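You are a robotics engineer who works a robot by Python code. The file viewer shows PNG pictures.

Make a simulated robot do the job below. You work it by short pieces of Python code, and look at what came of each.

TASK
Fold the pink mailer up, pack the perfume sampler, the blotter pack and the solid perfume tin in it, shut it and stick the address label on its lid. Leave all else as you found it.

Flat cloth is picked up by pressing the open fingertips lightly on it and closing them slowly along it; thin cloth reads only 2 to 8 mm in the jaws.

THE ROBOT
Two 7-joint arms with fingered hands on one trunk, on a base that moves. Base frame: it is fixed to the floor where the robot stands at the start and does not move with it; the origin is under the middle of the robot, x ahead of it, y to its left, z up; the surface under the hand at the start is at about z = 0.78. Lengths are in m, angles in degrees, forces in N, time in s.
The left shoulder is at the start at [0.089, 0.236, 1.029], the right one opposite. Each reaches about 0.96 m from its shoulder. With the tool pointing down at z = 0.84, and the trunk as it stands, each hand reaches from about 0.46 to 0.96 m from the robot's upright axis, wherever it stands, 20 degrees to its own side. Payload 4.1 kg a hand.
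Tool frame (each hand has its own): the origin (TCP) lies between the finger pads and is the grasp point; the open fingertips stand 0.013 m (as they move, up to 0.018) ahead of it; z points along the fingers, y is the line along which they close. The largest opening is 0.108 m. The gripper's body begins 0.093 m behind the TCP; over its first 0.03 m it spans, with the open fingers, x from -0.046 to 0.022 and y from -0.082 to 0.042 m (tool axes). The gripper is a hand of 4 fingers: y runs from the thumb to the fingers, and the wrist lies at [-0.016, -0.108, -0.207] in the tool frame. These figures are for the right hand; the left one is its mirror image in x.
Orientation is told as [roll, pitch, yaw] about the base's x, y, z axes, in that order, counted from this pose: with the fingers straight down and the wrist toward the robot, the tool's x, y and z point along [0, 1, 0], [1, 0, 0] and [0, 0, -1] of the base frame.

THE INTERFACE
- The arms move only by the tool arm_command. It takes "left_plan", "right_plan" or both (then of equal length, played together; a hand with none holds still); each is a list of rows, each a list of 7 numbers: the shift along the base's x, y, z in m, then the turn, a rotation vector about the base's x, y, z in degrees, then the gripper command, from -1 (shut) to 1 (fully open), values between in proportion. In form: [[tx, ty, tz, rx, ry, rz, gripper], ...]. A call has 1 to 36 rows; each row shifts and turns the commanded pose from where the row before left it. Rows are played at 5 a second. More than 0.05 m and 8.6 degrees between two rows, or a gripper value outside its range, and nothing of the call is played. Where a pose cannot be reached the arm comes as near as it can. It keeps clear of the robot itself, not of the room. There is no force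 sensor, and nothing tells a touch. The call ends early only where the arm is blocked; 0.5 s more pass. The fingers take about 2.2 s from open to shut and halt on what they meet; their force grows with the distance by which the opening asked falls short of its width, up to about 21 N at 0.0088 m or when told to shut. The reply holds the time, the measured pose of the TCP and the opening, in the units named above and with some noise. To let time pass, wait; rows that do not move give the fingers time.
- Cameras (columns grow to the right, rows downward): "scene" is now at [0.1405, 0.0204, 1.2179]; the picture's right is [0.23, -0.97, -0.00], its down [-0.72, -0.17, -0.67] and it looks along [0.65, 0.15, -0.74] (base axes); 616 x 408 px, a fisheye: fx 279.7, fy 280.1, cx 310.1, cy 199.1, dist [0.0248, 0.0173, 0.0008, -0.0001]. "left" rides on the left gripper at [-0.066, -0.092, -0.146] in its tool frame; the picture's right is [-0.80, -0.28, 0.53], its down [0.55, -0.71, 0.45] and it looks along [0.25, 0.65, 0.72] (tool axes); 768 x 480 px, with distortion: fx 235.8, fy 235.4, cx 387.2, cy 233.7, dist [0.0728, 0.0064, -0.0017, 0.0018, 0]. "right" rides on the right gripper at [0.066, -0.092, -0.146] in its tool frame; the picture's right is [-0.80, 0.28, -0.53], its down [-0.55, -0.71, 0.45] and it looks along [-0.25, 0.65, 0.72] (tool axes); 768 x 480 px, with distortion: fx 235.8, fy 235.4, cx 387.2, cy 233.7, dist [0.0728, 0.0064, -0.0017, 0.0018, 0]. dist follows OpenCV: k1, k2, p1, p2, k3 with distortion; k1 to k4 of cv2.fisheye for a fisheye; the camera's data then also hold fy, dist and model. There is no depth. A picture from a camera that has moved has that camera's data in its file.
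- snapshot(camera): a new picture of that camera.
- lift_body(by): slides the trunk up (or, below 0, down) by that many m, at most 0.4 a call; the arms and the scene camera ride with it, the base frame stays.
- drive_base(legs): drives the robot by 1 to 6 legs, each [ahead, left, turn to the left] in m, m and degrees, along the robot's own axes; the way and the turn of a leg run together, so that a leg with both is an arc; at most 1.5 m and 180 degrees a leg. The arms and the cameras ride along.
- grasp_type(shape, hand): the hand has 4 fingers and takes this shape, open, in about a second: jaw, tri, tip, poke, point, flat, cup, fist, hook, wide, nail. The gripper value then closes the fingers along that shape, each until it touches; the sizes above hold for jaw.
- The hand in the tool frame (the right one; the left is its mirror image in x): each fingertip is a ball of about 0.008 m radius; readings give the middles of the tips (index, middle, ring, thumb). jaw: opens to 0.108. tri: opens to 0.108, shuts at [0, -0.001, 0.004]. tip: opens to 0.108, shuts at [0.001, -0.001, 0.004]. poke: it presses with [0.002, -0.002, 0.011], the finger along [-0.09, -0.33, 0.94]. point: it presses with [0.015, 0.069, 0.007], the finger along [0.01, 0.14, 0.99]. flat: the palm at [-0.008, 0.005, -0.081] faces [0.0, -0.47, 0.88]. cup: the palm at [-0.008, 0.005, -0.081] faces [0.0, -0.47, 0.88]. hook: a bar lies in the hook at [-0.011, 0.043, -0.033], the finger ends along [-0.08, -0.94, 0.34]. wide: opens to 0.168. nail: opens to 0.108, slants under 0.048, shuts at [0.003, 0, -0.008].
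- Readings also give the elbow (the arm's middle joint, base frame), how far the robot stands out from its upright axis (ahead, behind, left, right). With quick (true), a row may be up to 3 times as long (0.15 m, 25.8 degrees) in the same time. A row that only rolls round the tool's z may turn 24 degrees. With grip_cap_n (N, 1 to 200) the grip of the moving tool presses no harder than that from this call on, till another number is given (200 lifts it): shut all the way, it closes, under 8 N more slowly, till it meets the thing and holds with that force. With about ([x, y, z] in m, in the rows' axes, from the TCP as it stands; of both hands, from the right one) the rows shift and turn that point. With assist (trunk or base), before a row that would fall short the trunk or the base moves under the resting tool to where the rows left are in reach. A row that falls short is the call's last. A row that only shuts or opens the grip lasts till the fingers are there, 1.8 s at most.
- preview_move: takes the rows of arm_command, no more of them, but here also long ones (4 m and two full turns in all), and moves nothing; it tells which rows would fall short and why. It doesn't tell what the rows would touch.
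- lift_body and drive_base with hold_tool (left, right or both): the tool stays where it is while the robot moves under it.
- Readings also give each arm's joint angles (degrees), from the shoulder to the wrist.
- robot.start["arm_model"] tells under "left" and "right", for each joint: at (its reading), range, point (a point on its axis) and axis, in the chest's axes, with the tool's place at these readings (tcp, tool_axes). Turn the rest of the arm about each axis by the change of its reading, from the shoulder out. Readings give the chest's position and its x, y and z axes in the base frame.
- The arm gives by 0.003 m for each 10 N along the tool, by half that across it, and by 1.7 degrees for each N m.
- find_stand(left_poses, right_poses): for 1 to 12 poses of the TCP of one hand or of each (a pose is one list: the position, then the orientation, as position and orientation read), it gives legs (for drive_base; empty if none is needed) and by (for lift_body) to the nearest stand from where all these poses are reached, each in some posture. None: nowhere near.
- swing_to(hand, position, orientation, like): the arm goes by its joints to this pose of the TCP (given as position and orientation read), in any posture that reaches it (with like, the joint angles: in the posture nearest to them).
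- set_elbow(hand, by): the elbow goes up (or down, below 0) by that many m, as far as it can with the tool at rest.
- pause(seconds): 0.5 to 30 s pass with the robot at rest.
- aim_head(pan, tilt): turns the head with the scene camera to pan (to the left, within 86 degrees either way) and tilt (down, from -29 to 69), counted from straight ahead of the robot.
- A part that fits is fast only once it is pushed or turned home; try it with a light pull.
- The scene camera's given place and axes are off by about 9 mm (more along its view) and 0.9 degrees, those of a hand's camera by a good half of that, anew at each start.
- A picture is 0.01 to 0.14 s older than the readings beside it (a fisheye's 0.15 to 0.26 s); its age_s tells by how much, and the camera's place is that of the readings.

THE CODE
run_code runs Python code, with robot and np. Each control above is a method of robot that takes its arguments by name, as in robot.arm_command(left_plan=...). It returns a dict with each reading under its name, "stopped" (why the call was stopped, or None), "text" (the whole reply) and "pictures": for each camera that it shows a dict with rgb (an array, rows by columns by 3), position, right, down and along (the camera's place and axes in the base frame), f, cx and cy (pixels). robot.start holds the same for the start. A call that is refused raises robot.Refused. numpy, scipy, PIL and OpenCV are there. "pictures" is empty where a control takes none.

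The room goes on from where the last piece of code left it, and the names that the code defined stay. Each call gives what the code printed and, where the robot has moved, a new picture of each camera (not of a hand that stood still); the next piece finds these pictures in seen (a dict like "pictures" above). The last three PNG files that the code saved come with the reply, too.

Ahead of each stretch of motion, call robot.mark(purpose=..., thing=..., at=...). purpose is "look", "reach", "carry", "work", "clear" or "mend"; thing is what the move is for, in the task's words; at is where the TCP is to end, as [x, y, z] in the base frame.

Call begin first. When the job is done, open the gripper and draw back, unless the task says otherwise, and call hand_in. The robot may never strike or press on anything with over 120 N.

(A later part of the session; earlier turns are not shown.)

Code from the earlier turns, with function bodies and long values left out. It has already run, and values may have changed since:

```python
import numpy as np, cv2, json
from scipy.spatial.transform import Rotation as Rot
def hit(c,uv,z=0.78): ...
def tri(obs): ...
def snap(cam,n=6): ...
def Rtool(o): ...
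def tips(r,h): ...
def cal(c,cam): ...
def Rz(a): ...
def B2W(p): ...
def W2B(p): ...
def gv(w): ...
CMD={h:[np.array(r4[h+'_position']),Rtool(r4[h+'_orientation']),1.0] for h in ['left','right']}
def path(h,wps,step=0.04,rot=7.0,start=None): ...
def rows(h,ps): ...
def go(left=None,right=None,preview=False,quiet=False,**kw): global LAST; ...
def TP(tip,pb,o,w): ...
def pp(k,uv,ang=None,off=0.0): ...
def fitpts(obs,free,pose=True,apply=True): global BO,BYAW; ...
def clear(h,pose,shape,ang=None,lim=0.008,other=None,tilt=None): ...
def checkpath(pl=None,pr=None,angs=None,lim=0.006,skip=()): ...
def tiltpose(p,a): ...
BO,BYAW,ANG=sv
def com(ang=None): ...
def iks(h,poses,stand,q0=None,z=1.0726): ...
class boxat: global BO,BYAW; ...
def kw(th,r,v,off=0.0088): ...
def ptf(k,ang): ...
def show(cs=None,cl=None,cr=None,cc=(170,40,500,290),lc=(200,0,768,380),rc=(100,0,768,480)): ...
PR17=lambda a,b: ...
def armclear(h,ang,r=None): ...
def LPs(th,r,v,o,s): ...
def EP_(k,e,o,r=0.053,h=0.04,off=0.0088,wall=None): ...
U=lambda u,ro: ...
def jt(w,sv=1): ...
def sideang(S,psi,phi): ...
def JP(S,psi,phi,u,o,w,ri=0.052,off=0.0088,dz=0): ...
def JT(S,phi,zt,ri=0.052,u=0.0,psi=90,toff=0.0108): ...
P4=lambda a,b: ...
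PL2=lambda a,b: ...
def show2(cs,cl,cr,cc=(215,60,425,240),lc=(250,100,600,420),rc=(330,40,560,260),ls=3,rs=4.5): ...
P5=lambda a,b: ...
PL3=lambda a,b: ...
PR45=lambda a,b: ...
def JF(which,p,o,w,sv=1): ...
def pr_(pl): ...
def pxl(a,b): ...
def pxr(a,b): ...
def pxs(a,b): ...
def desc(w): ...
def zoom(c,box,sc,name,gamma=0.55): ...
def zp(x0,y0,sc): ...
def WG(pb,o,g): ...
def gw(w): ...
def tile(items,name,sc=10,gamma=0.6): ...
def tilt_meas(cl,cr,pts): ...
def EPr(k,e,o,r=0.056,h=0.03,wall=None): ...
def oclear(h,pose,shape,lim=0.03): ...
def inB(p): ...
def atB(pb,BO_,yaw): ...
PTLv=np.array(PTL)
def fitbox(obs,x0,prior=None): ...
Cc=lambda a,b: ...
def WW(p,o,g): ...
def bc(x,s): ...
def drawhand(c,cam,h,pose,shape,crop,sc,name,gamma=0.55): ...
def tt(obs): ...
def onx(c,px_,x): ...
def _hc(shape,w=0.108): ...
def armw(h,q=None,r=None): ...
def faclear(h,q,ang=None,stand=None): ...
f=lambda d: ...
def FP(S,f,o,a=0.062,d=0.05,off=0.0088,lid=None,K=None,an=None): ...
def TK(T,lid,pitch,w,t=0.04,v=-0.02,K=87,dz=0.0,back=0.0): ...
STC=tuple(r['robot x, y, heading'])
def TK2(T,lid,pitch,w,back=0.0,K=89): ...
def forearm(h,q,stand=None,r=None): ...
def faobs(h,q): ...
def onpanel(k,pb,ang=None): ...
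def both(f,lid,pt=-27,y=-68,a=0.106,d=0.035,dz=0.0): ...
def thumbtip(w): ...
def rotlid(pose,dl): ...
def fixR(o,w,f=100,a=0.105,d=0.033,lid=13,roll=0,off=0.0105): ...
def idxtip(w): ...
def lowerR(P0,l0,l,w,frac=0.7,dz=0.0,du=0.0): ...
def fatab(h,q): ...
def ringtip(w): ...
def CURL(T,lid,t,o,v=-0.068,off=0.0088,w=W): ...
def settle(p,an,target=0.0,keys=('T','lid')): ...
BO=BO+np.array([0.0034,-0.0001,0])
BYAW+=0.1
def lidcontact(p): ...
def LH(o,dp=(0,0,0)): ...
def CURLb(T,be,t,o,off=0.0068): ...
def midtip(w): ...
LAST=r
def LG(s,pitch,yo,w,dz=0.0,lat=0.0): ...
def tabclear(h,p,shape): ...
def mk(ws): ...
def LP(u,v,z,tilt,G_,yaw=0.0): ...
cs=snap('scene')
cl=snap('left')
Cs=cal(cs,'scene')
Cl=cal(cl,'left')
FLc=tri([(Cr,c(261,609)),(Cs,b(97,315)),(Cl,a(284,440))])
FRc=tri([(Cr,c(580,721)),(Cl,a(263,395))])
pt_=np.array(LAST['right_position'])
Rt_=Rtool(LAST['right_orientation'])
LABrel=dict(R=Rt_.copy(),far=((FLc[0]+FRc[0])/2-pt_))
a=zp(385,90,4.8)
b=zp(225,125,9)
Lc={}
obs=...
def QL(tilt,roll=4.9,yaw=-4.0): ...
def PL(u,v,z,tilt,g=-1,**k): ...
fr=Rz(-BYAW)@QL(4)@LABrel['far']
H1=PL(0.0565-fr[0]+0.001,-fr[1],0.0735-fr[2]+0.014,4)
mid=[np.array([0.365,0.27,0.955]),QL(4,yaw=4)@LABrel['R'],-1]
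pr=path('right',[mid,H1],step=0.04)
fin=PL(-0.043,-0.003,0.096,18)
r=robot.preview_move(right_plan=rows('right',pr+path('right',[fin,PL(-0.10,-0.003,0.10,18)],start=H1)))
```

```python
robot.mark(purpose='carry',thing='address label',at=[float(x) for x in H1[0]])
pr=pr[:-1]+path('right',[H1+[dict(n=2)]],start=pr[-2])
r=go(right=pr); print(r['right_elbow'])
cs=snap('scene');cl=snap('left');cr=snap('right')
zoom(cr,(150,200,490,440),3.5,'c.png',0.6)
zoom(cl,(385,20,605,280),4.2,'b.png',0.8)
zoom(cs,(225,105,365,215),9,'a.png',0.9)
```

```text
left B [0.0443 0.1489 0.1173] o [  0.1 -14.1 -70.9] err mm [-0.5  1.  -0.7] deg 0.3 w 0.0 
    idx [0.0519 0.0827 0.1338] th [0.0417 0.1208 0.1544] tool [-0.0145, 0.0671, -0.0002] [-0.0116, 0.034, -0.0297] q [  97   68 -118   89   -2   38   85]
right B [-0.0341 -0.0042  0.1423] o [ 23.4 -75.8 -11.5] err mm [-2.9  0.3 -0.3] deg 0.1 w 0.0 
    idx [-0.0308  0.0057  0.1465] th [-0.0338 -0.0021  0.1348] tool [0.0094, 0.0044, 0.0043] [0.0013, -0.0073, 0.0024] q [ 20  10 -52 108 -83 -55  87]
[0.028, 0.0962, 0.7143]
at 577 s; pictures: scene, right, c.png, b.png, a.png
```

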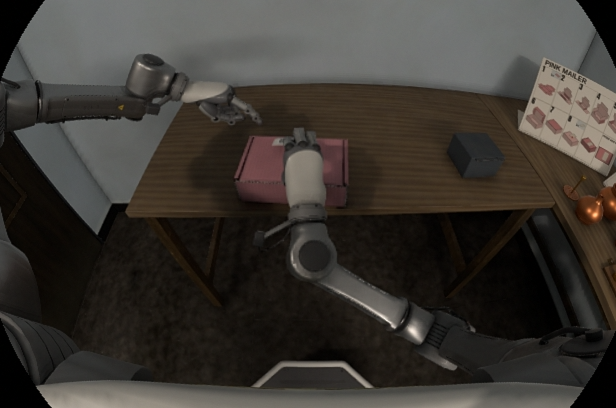

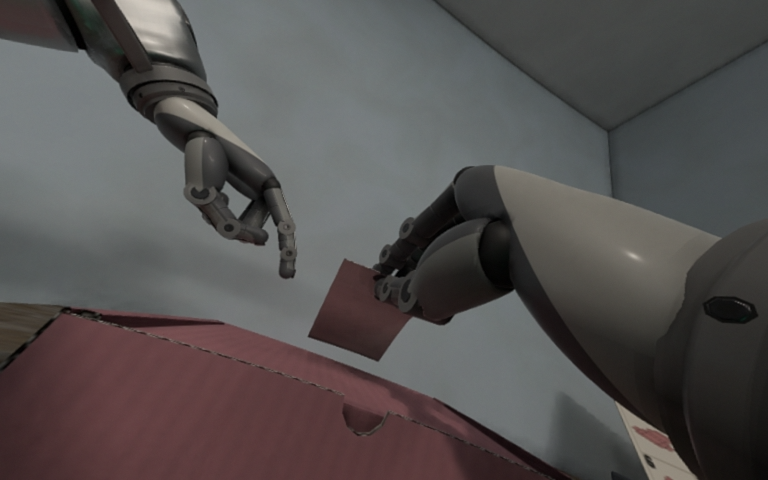

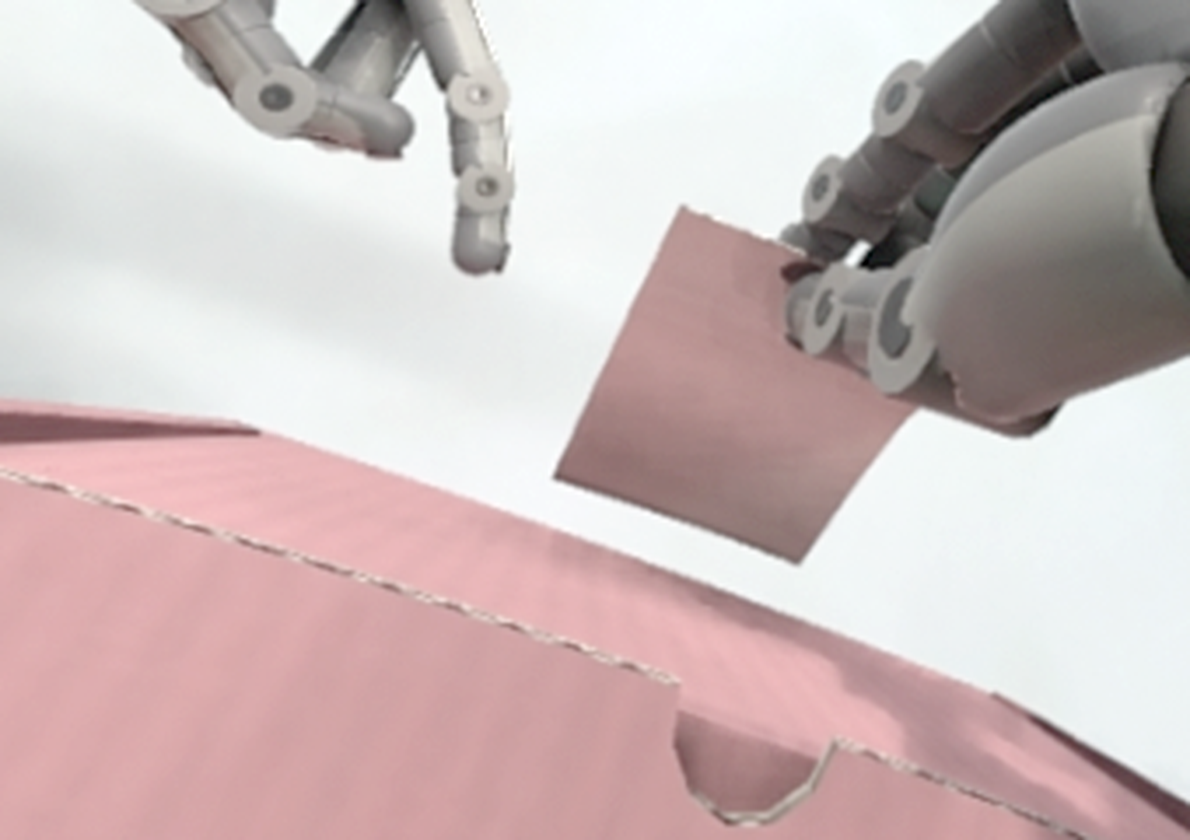

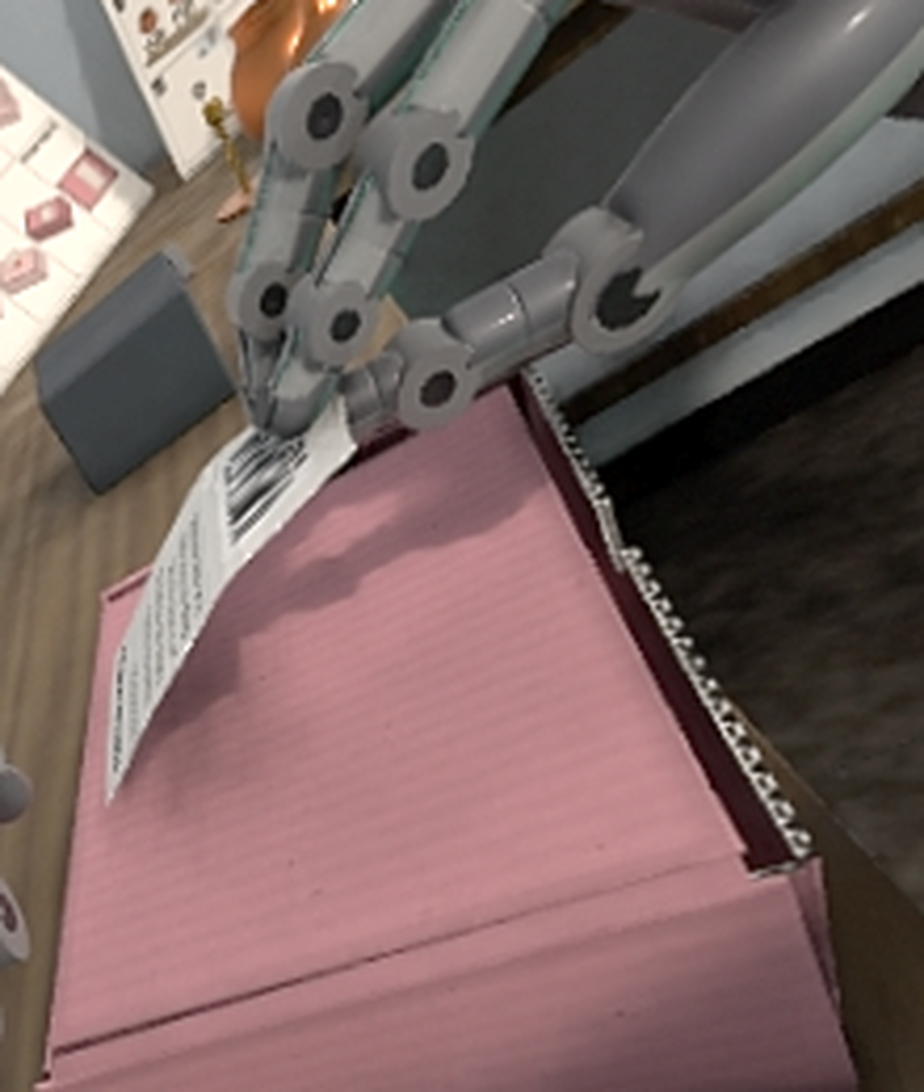

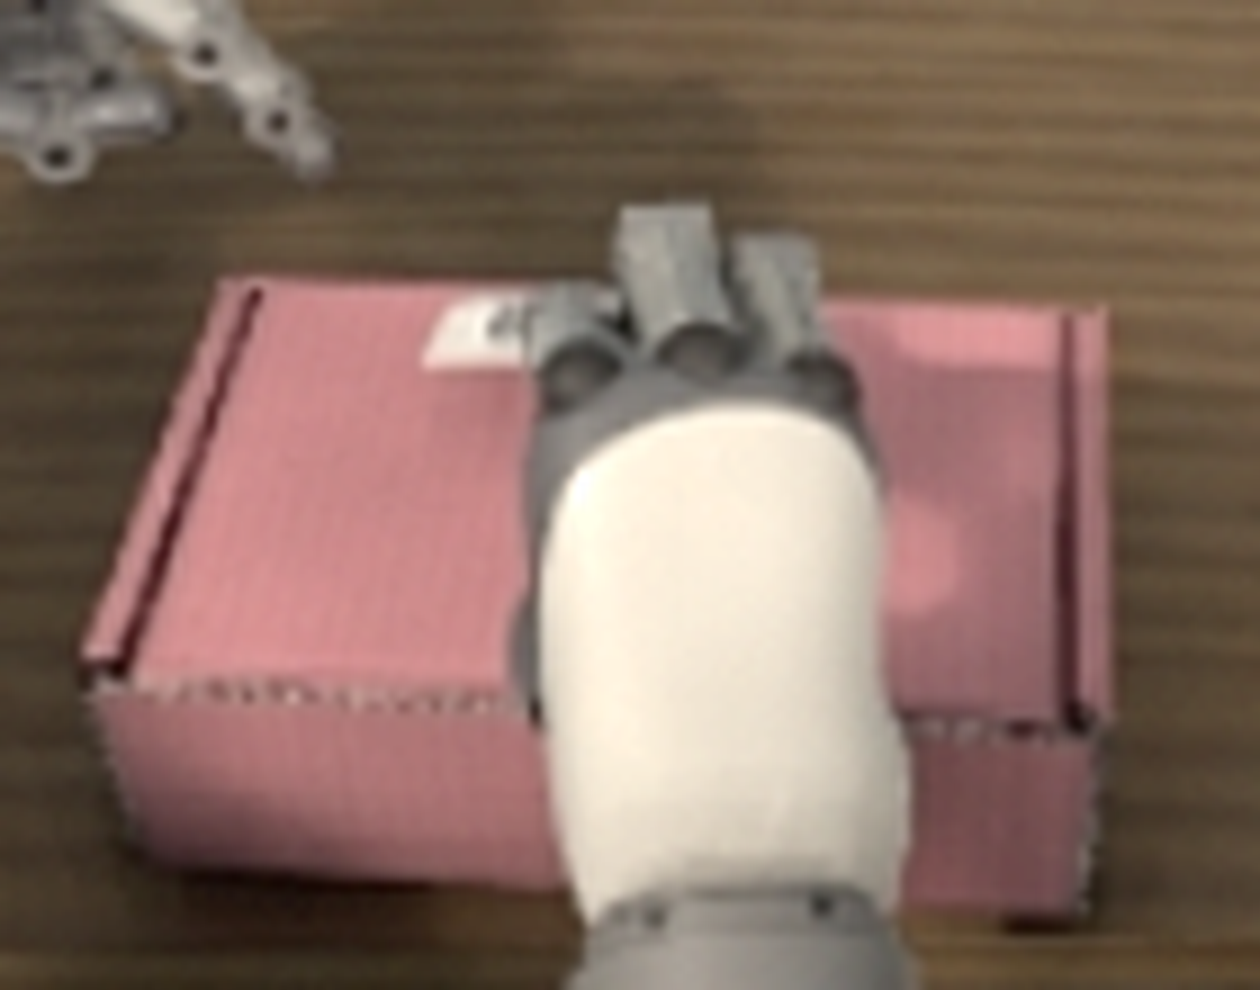

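```python
a=zp(385,20,4.2); b=zp(225,105,9); c=zp(150,200,3.5)
Cs=cal(cs,'scene'); Cl=cal(cl,'left'); Cr=cal(cr,'right')
x=tri([(Cr,c(683,206)),(Cs,b(421,367)),(Cl,a(357,449))]); print('NL',W2B(x[0]),x[1])
x=tri([(Cr,c(553,477)),(Cl,a(108,806))]); print('farL',W2B(x[0]),x[1])
x=tri([(Cr,c(801,565)),(Cl,a(118,647))]); print('farR',W2B(x[0]),x[1])
print('notch',W2B(tri([(Cr,c(679,681)),(Cl,a(632,552))])[0]))
print('lid BL',W2B(tri([(Cr,c(263,431)),(Cl,a(55,1049))])[0]),'BR',W2B(tri([(Cr,c(992,694)),(Cl,a(109,601))])[0]))
pt_=np.array(LAST['right_position']); Rt_=Rtool(LAST['right_orientation'])
print(W2B(pt_+Rt_@[0.0184,-0.0343,0.1051]),W2B(pt_+Rt_@[-0.0548,-0.0305,0.0902]))
```

```text
NL [-0.0432  0.0356  0.1413] [0.0009640907609496151, 0.0012612885782656619, 0.0008950197605711767]
farL [0.0549 0.0367 0.0856] [0.0004374281457895795, 0.00043742814578971836]
farR [ 0.0538 -0.0393  0.0884] [0.0018079779888540745, 0.0018079779888537104]
notch [-0.0823  0.0112  0.0723]
lid BL [0.0723 0.1121 0.0743] BR [ 0.0732 -0.113   0.0732]
[0.054  0.0378 0.0872] [ 0.0551 -0.037   0.0871]
at 577 s; pictures: none, as the robot has not moved
```

```python
wr=[PL(-0.0295,-0.004,0.1285,4)+[dict(n=2)],PL(-0.035,-0.0035,0.118,9)+[dict(n=2)],PL(-0.039,-0.003,0.108,15)+[dict(n=2)],PL(-0.041,-0.003,0.100,20)+[dict(n=2)]]
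pr=path('right',wr)
OL=(0,-12,-76)
pl=[CMD['left']]*3+path('left',[TP(PTLv,(0.044,0.04,0.12),(0,-13,-73),.108)+[dict(n=2)],TP(PTLv,(0.042,0.004,0.098),OL,.108)+[dict(n=3)]])
checkpath(pl,pr,lim=0.012)
print(clear('left',TP(PTLv,(0.041,0.002,0.0775),OL,.108),'point',ANG,0.02,other=('right',pr[-1],'jaw')))
robot.mark(purpose='carry',thing='address label',at=[float(x) for x in pr[-1][0]])
r=go(pl,pr)
cs=snap('scene');cl=snap('left');cr=snap('right')
zoom(cr,(200,200,490,440),4,'c.png',0.6)
zoom(cl,(360,0,660,300),3.6,'b.png',0.8)
zoom(cs,(225,105,365,215),9,'a.png',0.9)
```

```text
5 L {} R {'F:t1': 10}
6 L {} R {'F:t1': 8, 'lid:t1': 10, 'T:t1': 11}
7 L {} R {'F:t1': 5, 'lid:t1': 7, 'T:t1': 8, 'F:t2': 10, 'lid:t2': 10, 'T:t2': 10}
{'lid:i3': -2, 'lid:i2': 11, 'lid:m2': 12, 'lid:m3': 13, 'lid:t1': 14, 'lid:t2': 16, 'lid:m1': 19, 'lid:r2': 20}
left B [0.0386 0.0735 0.0845] o [  0.1 -11.8 -75.8] err mm [-1.6  1.5  1.2] deg 0.3 w 0.0 
    idx [0.0407 0.0063 0.0984] th [0.034  0.0442 0.1205] tool [-0.0145, 0.0671, -0.0002] [-0.0116, 0.034, -0.0297] q [  96   59 -118   90   -3   33   86]
right B [-0.0437 -0.0046  0.1001] o [ 16.9 -60.   -5.4] err mm [-2.7 -1.6  0.1] deg 0.0 w 0.0 
    idx [-0.0393  0.0053  0.1032] th [-0.0455 -0.0025  0.0928] tool [0.0094, 0.0044, 0.0043] [0.0013, -0.0073, 0.0024] q [ 20   8 -56 113 -65 -65  75]
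at 579 s; pictures: scene, right, left, c.png, b.png, a.png
```

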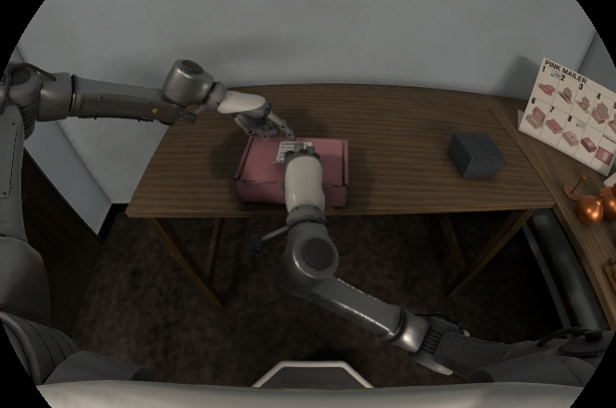

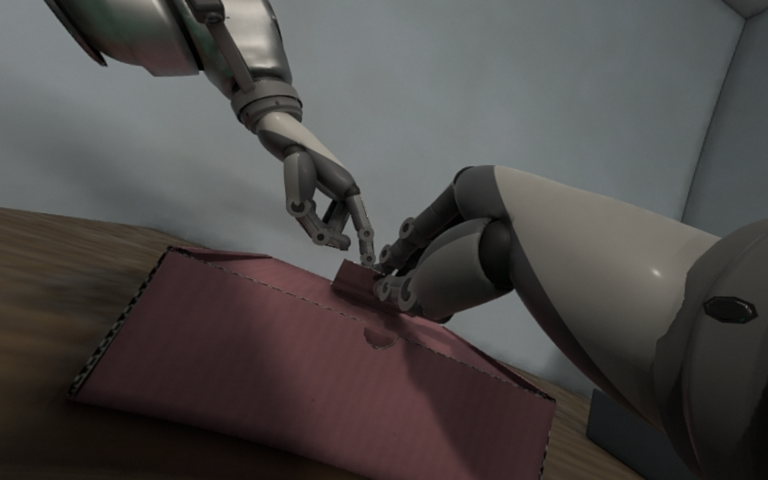

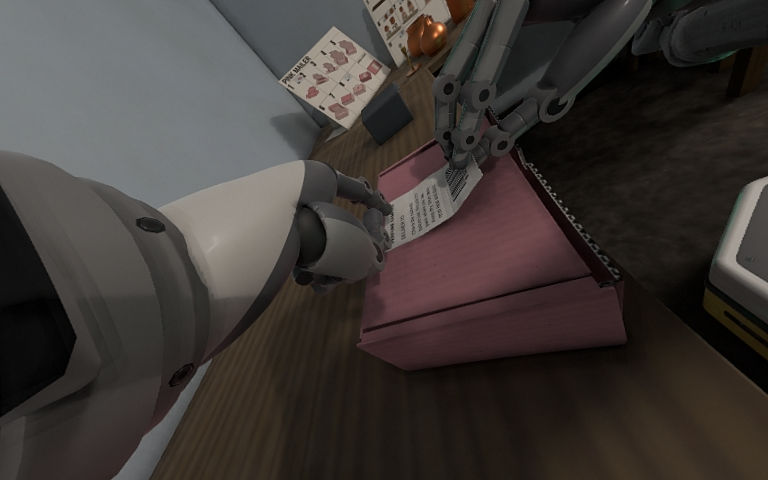

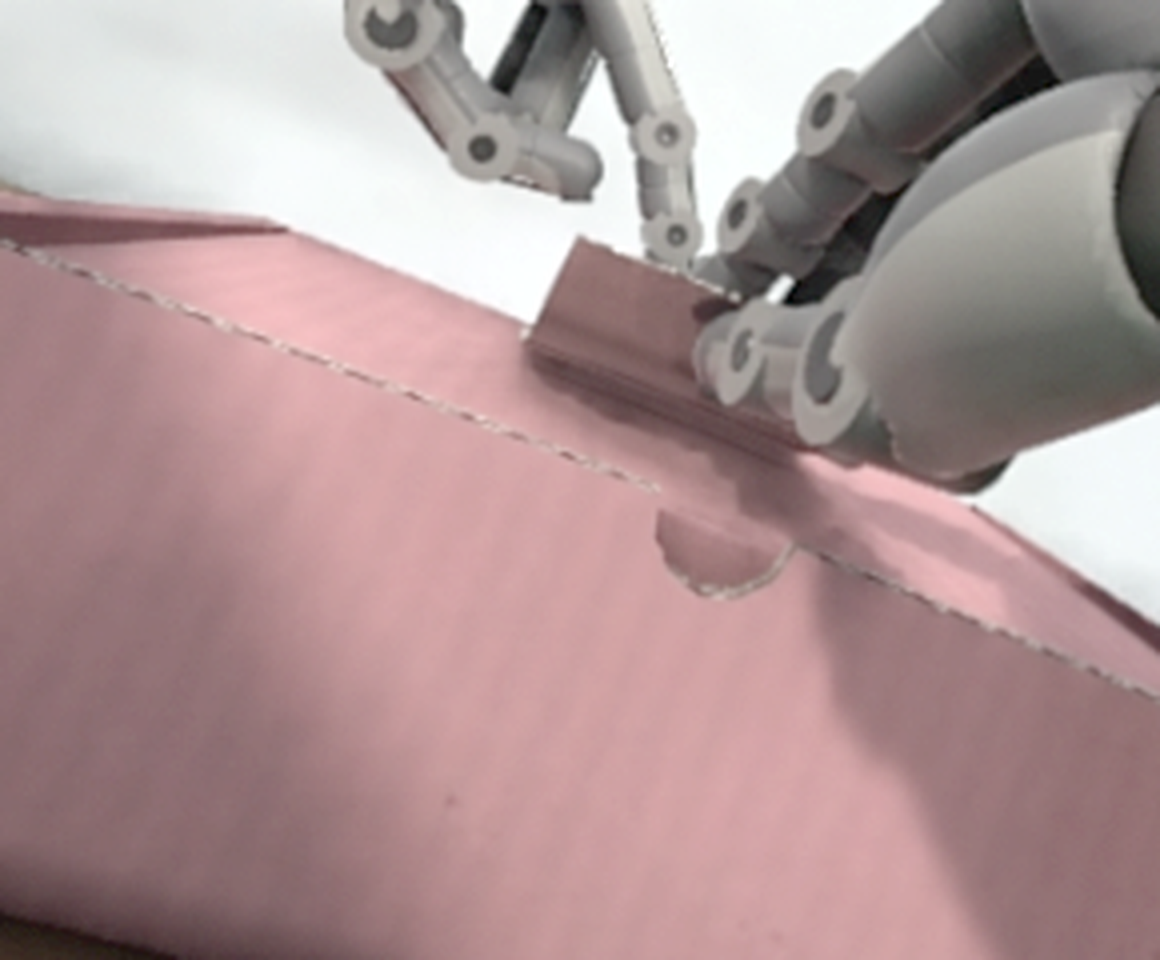

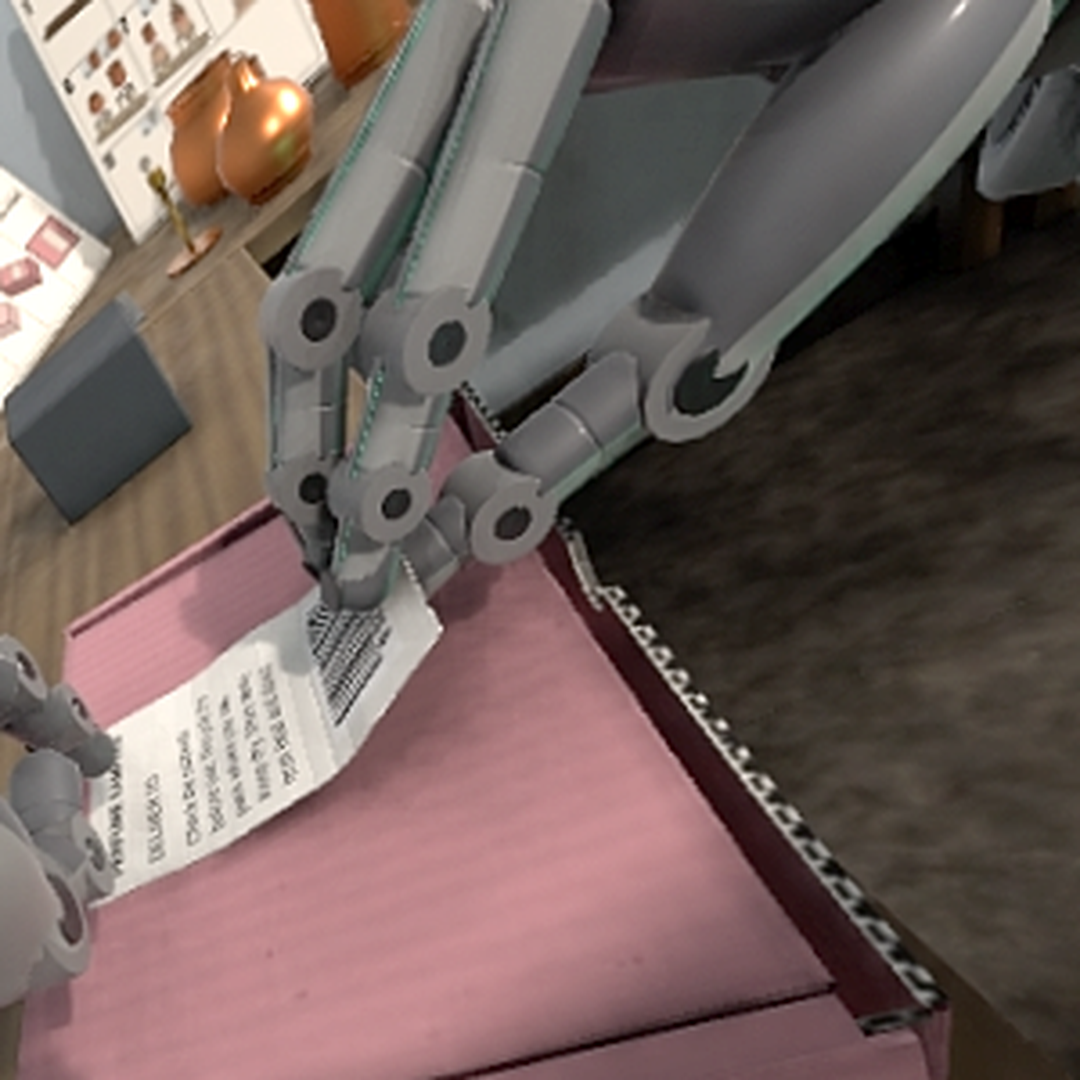

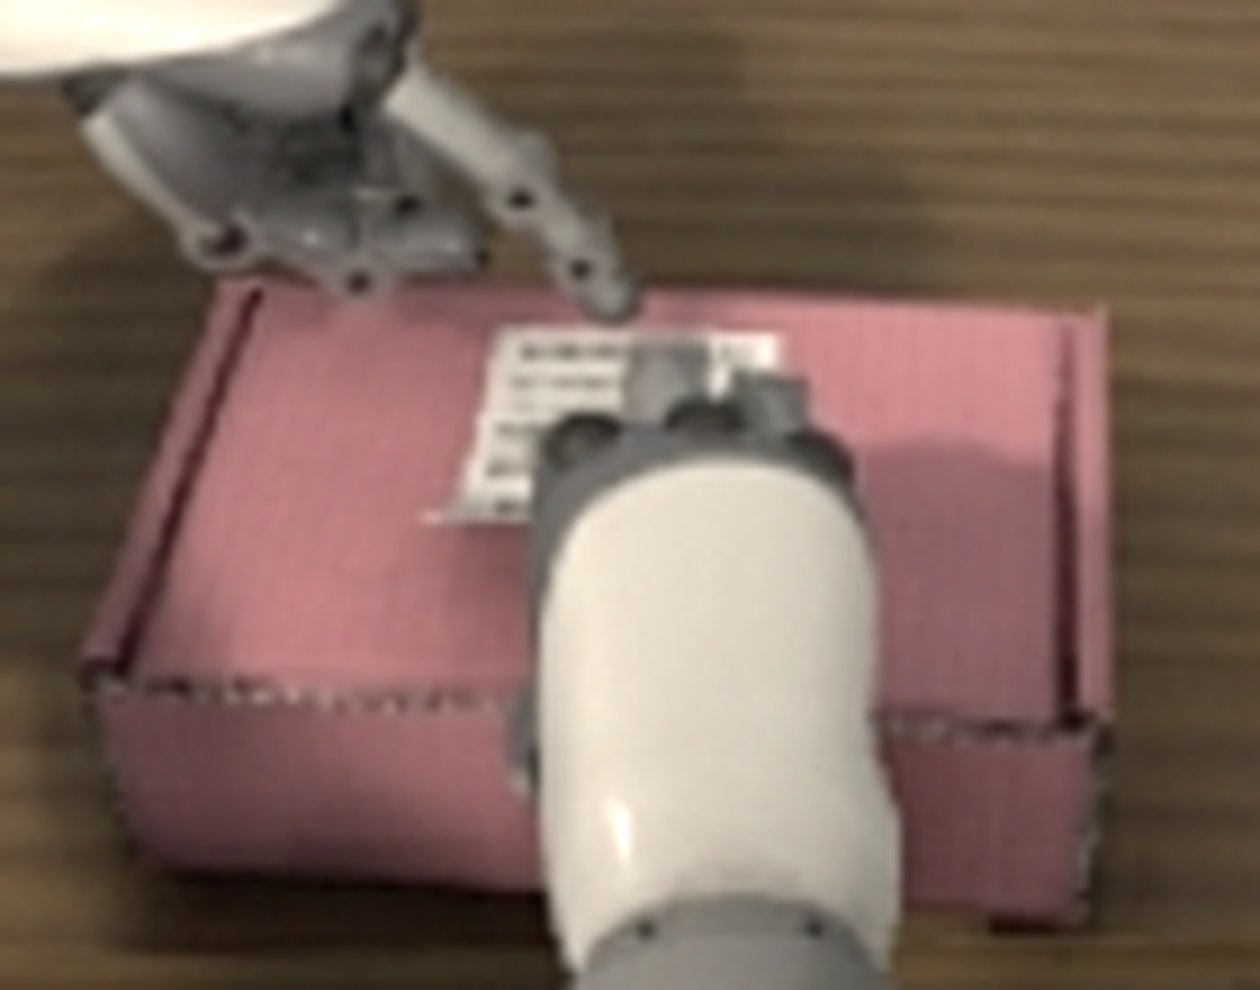

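```python
a=zp(360,0,3.6); b=zp(225,105,9); c=zp(200,200,4)
Cs=cal(cs,'scene'); Cl=cal(cl,'left'); Cr=cal(cr,'right')
for n,px in [('labFarL',(501,327)),('labFarR',(780,335)),('lidBL',(266,283)),('lidBR',(1060,306)),('lidFL',(137,662)),('lidFR',(1057,712))]: print(n,W2B(hit(Cs,b(*px),0.78+(0.072 if 'F'!=n[3] or 'lab' in n else 0.069))))
print('left cam farL',W2B(hit(Cl,a(88,907),0.852)),'lidFL',W2B(hit(Cl,a(833,985),0.849)),'lidBR',W2B(hit(Cl,a(72,636),0.853)))
x=tri([(Cr,c(581,236)),(Cs,b(418,516)),(Cl,a(444,628))]); print('NL',W2B(x[0]),x[1])
```

```text
labFarL [[0.059  0.0397 0.072 ]]
labFarR [[ 0.0601 -0.036   0.072 ]]
lidBL [[0.0764 0.1096 0.072 ]]
lidBR [[ 0.0794 -0.1113  0.072 ]]
lidFL [[-0.0701  0.1095  0.069 ]]
lidFR [[-0.0714 -0.1103  0.069 ]]
left cam farL [[0.0568 0.0365 0.072 ]] lidFL [[-0.0751  0.1094  0.069 ]] lidBR [[ 0.0725 -0.1129  0.073 ]]
NL [-0.0519  0.0375  0.1031] [0.0020094023031539125, 0.0018314680920999884, 0.000475086969112583]
at 579 s; pictures: none, as the robot has not moved
```

```python
PZ=TP(PTLv,(0.041,0.001,0.0755),OL,.108)
robot.mark(purpose='work',thing='address label',at=[float(x) for x in PZ[0]])
pl=path('left',[TP(PTLv,(0.0415,0.002,0.084),OL,.108),PZ+[dict(n=2)]]); pl+=[pl[-1]]*2
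r=go(left=pl)
wr=[PL(-0.041,-0.003,0.1015,20,g=gv(0.006)),PL(-0.042,-0.003,0.103,20,g=gv(0.012)),PL(-0.043,-0.003,0.104,20,g=gv(0.014)),PL(-0.055,-0.003,0.107,20,g=gv(0.016)),PL(-0.07,-0.003,0.111,20,g=gv(0.018))]
checkpath([CMD['left']],wr,lim=0.006,skip=('lid:i3',))
robot.mark(purpose='clear',thing='address label',at=[float(x) for x in wr[-1][0]])
r=go(right=wr)
cs=snap('scene');cl=snap('left');cr=snap('right')
zoom(cr,(200,200,490,440),4,'c.png',0.6)
zoom(cl,(360,0,660,300),3.6,'b.png',0.8)
```

```text
left B [0.037  0.0697 0.0623] o [ -0.1 -12.8 -75.9] err mm [-2.2  0.7  1.5] deg 0.8 w 0.0 
    idx [0.0386 0.0014 0.0781] th [0.0323 0.0411 0.0988] tool [-0.0152, 0.0684, -0.0006] [-0.0116, 0.034, -0.0297] q [  93   59 -116   90   -2   31   84]
right B [-0.044  -0.0024  0.0994] o [ 16.9 -60.   -5.5] err mm [-3.   0.6 -0.6] deg 0.1 w 0.0 
    idx [-0.0396  0.0075  0.1025] th [-0.0456  0.0002  0.0938] tool [0.0094, 0.0044, 0.0043] [0.002, -0.0058, 0.0019] q [ 20   8 -56 113 -65 -65  75]
0 L {} R {'F:t1': 5}
1 L {} R {'F:t1': 4}
2 L {} R {'F:t1': 4}
left B [0.0359 0.0687 0.0632] o [ -0.1 -12.9 -76.3] err mm [-3.3 -0.3  2.4] deg 0.9 w 0.0 
    idx [0.0363 0.001  0.0786] th [0.031  0.0402 0.0998] tool [-0.0157, 0.0676, -0.0003] [-0.0116, 0.034, -0.0297] q [  93   58 -116   90   -2   32   84]
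right B [-0.0726 -0.0041  0.1128] o [ 16.9 -60.   -5.4] err mm [-2.6 -1.1  1.8] deg 0.0 w 0.0227 
    idx [-0.0619  0.0045  0.1268] th [-0.0807 -0.0037  0.0913] tool [0.0088, 0.017, 0.0042] [-0.0014, -0.0227, 0.0034] q [ 18   6 -58 117 -66 -67  71]
at 582 s; pictures: scene, right, left, c.png, b.png
```

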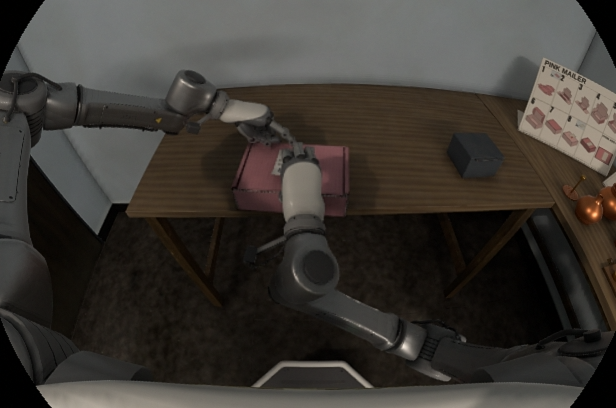

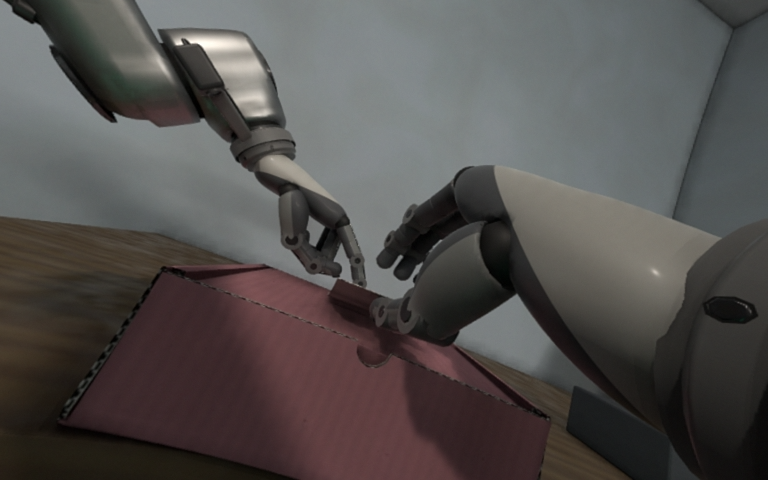

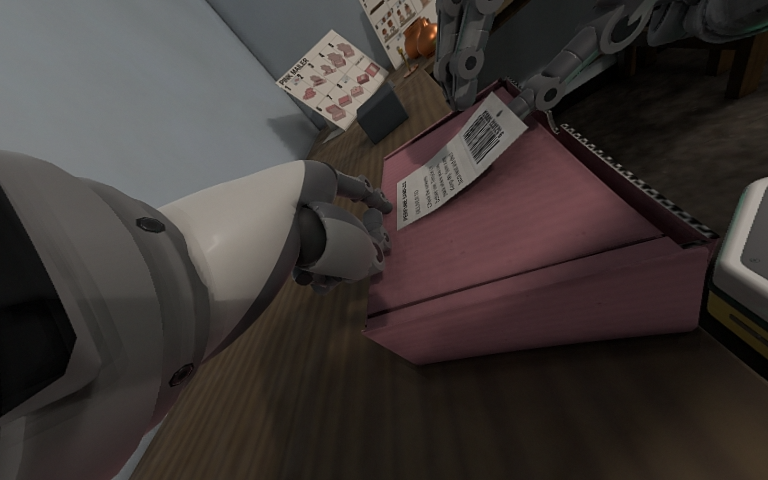

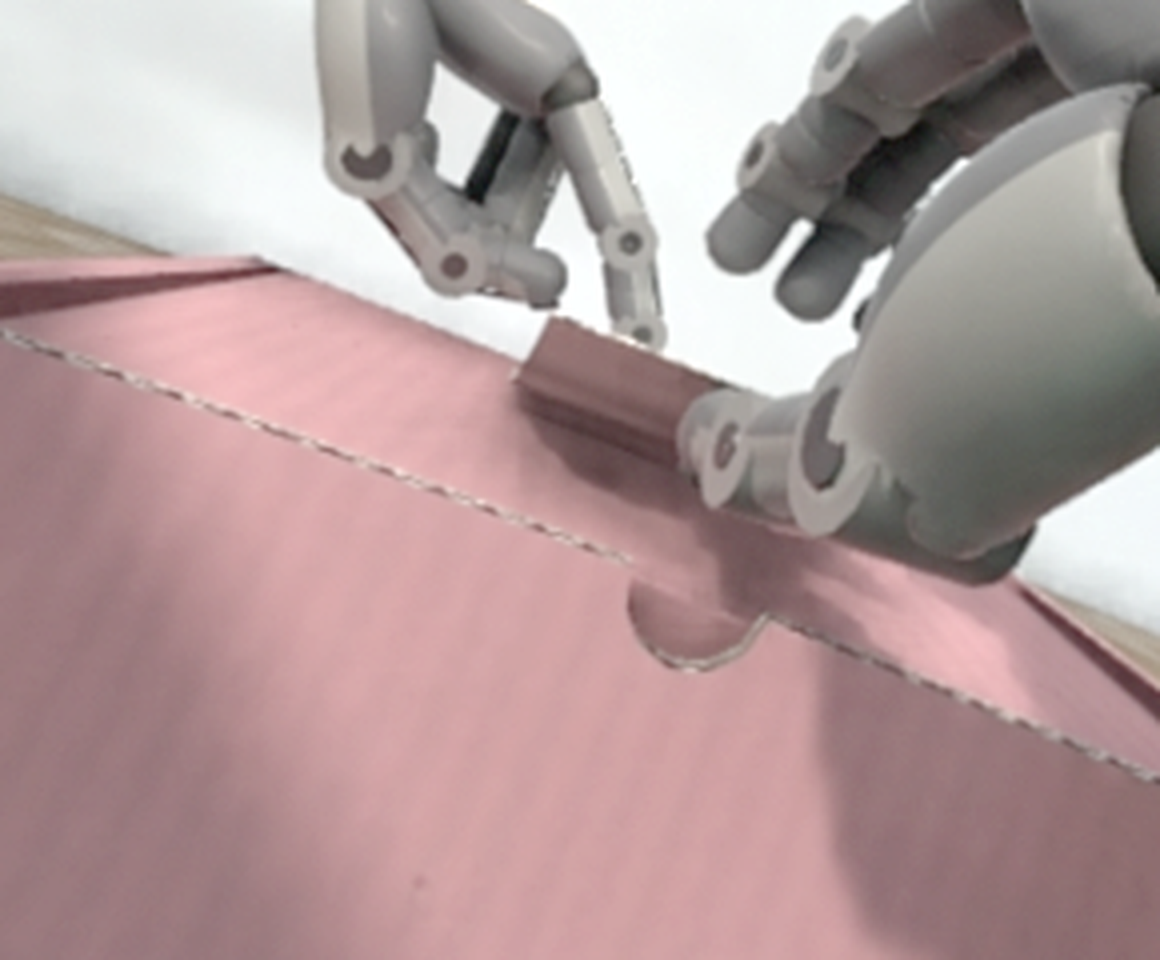

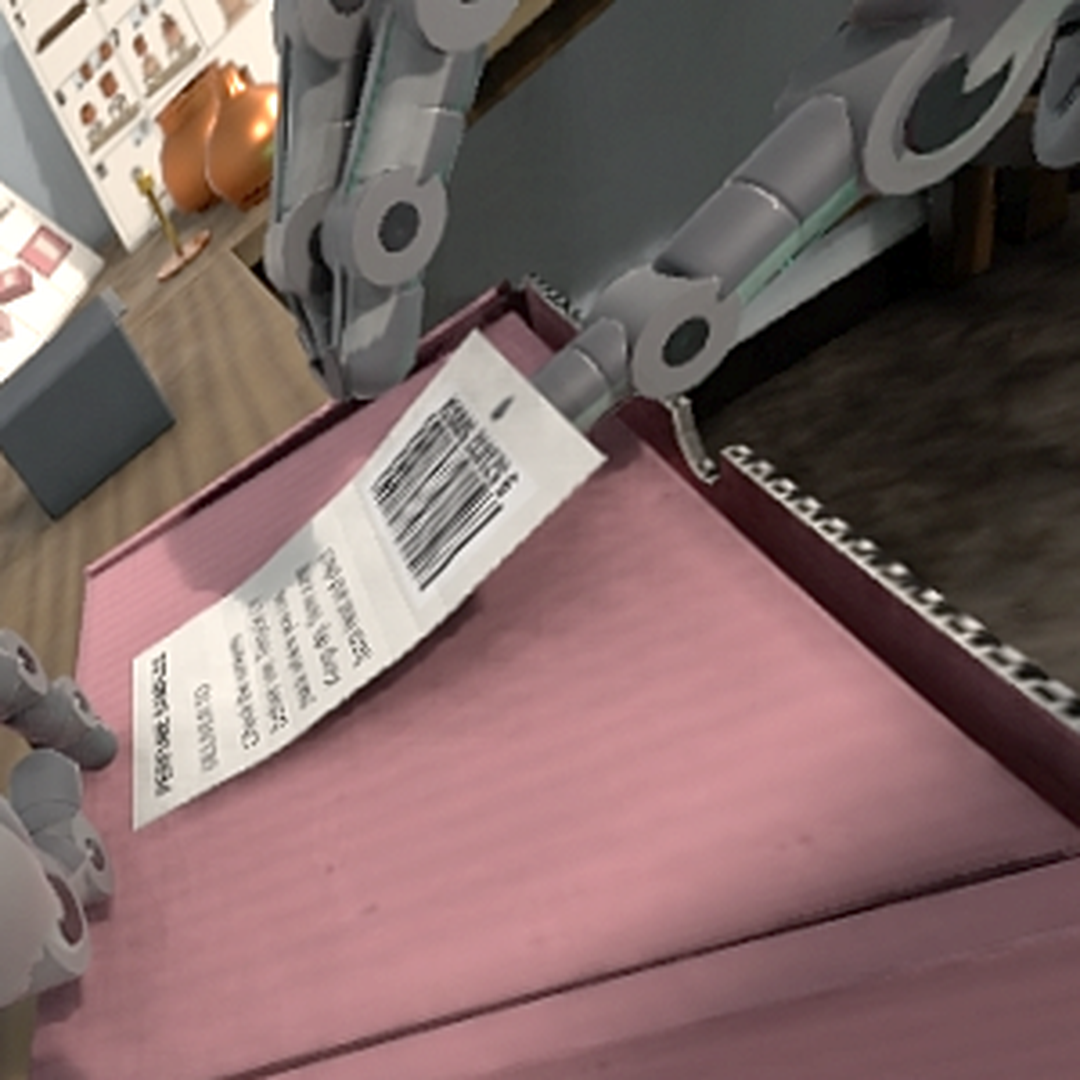

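```python
zoom(cs,(225,115,365,225),9,'a.png',0.9)
a=zp(360,0,3.6); c=zp(200,200,4)
Cs=cal(cs,'scene'); Cl=cal(cl,'left'); Cr=cal(cr,'right')
print('farL',W2B(hit(Cl,a(134,829),0.852)),'farR',W2B(hit(Cl,a(134,655),0.852)),'lidBR',W2B(hit(Cl,a(89,576),0.853)),'lidFR',W2B(hit(Cl,a(515,312),0.849)))
x=tri([(Cr,c(553,314)),(Cl,a(607,458))]); print('NL',W2B(x[0]),x[1])
x=tri([(Cr,c(635,564)),(Cl,a(733,452))]); print('notch',W2B(x[0]),x[1])
print(W2B(tips(LAST,'right')),W2B(tips(LAST,'left')))
print(W2B(hit(Cl,a(504,406),0.78+0.097)))
print(LAST['text'])
```

```text
farL [[0.0249 0.0366 0.072 ]] farR [[ 0.026  -0.0422  0.072 ]] lidBR [[ 0.047  -0.1144  0.073 ]] lidFR [[-0.1027 -0.1067  0.069 ]]
NL [-0.0862  0.034   0.098 ] [0.0011352556095197371, 0.0011352556095199475]
notch [-0.1088  0.009   0.0711] [0.0017421524023326584, 0.0017421524023324517]
[[-0.0619  0.0045  0.1268]
 [-0.06   -0.0141  0.1223]
 [-0.0605 -0.0311  0.1234]
 [-0.0807 -0.0037  0.0913]] [[0.0363 0.001  0.0786]
 [0.042  0.0916 0.1218]
 [0.0559 0.1005 0.1264]
 [0.031  0.0402 0.0998]]
[[-0.0802 -0.0021  0.097 ]]
time: 581.9
left_position: [0.4581, 0.4665, 0.8432]
left_orientation: [-0.1, -12.9, -81.7]
left_grip_width: 0.0
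left_shape: point
left_fingertips: [[-0.0157, 0.0676, -0.0003], [0.0112, -0.0072, -0.0618], [0.0268, -0.0114, -0.0675], [-0.0116, 0.034, -0.0297]]
left_joint angles: [93.1, 58.5, -116.4, 89.7, -2.4, 31.8, 83.7]
left_elbow: [0.2114, 0.8137, 1.1617]
right_position: [0.3432, 0.4043, 0.8928]
right_orientation: [16.9, -60.0, -10.8]
right_grip_width: 0.0227
right_shape: jaw
right_fingertips: [[0.0088, 0.017, 0.0042], [-0.0104, 0.0149, 0.004], [-0.0267, 0.0165, -0.0005], [-0.0014, -0.0227, 0.0034]]
right_joint angles: [17.7, 6.4, -58.2, 116.8, -66.3, -67.0, 71.2]
right_elbow: [0.0049, 0.1172, 0.7071]
right joints allow a turn about the tool's z of: [20.0, -230.0]
trunk travel left (down, up): [-0.575, 0.365]
robot x, y, heading: [-0.1959, 0.3727, -0.9]
stands out: [0.701, 0.289, 0.54, 0.327]
chest position: [-0.1912, 0.3699, 1.0686]
chest axes: [[0.9998, -0.0206, -0.0028], [0.0206, 0.9998, -0.0011], [0.0028, 0.001, 1.0]]
head pan, tilt: [0.0, 48.1]
at 582 s; pictures: a.png
```

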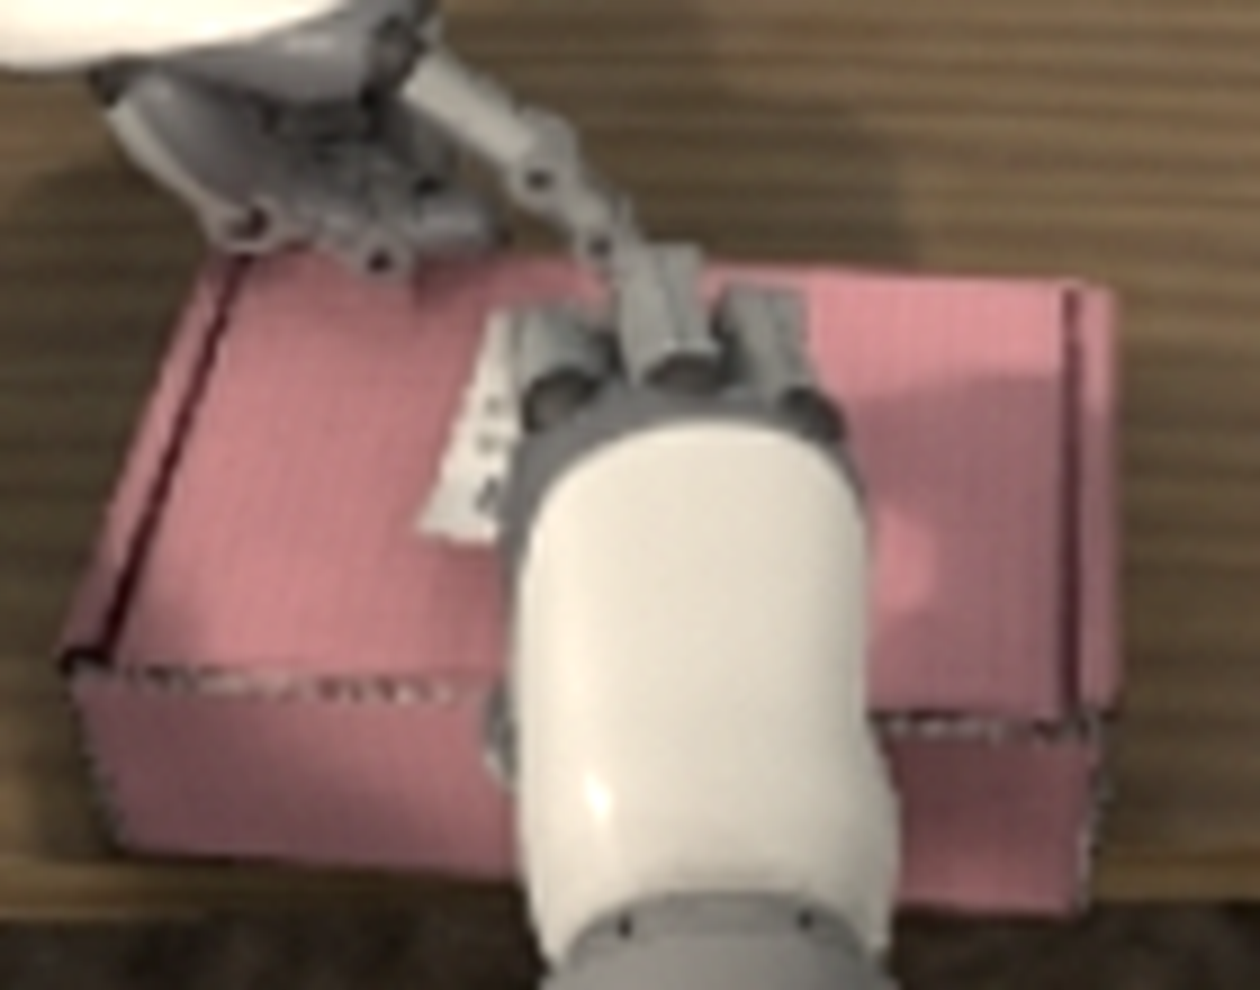

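```python
zoom(cr,(310,265,450,375),8,'c.png',0.5)
zoom(cl,(385,60,595,245),5.5,'b.png',0.7)
b=zp(225,115,9)
for n,px in [('labFarL',(490,312)),('lidBL',(249,255)),('lidBR',(1062,283))]: print(n,W2B(hit(Cs,b(*px),0.852)))
```

```text
labFarL [[0.0271 0.0377 0.072 ]]
lidBL [[0.0484 0.1082 0.072 ]]
lidBR [[ 0.0501 -0.1118  0.072 ]]
at 582 s; pictures: c.png, b.png
```

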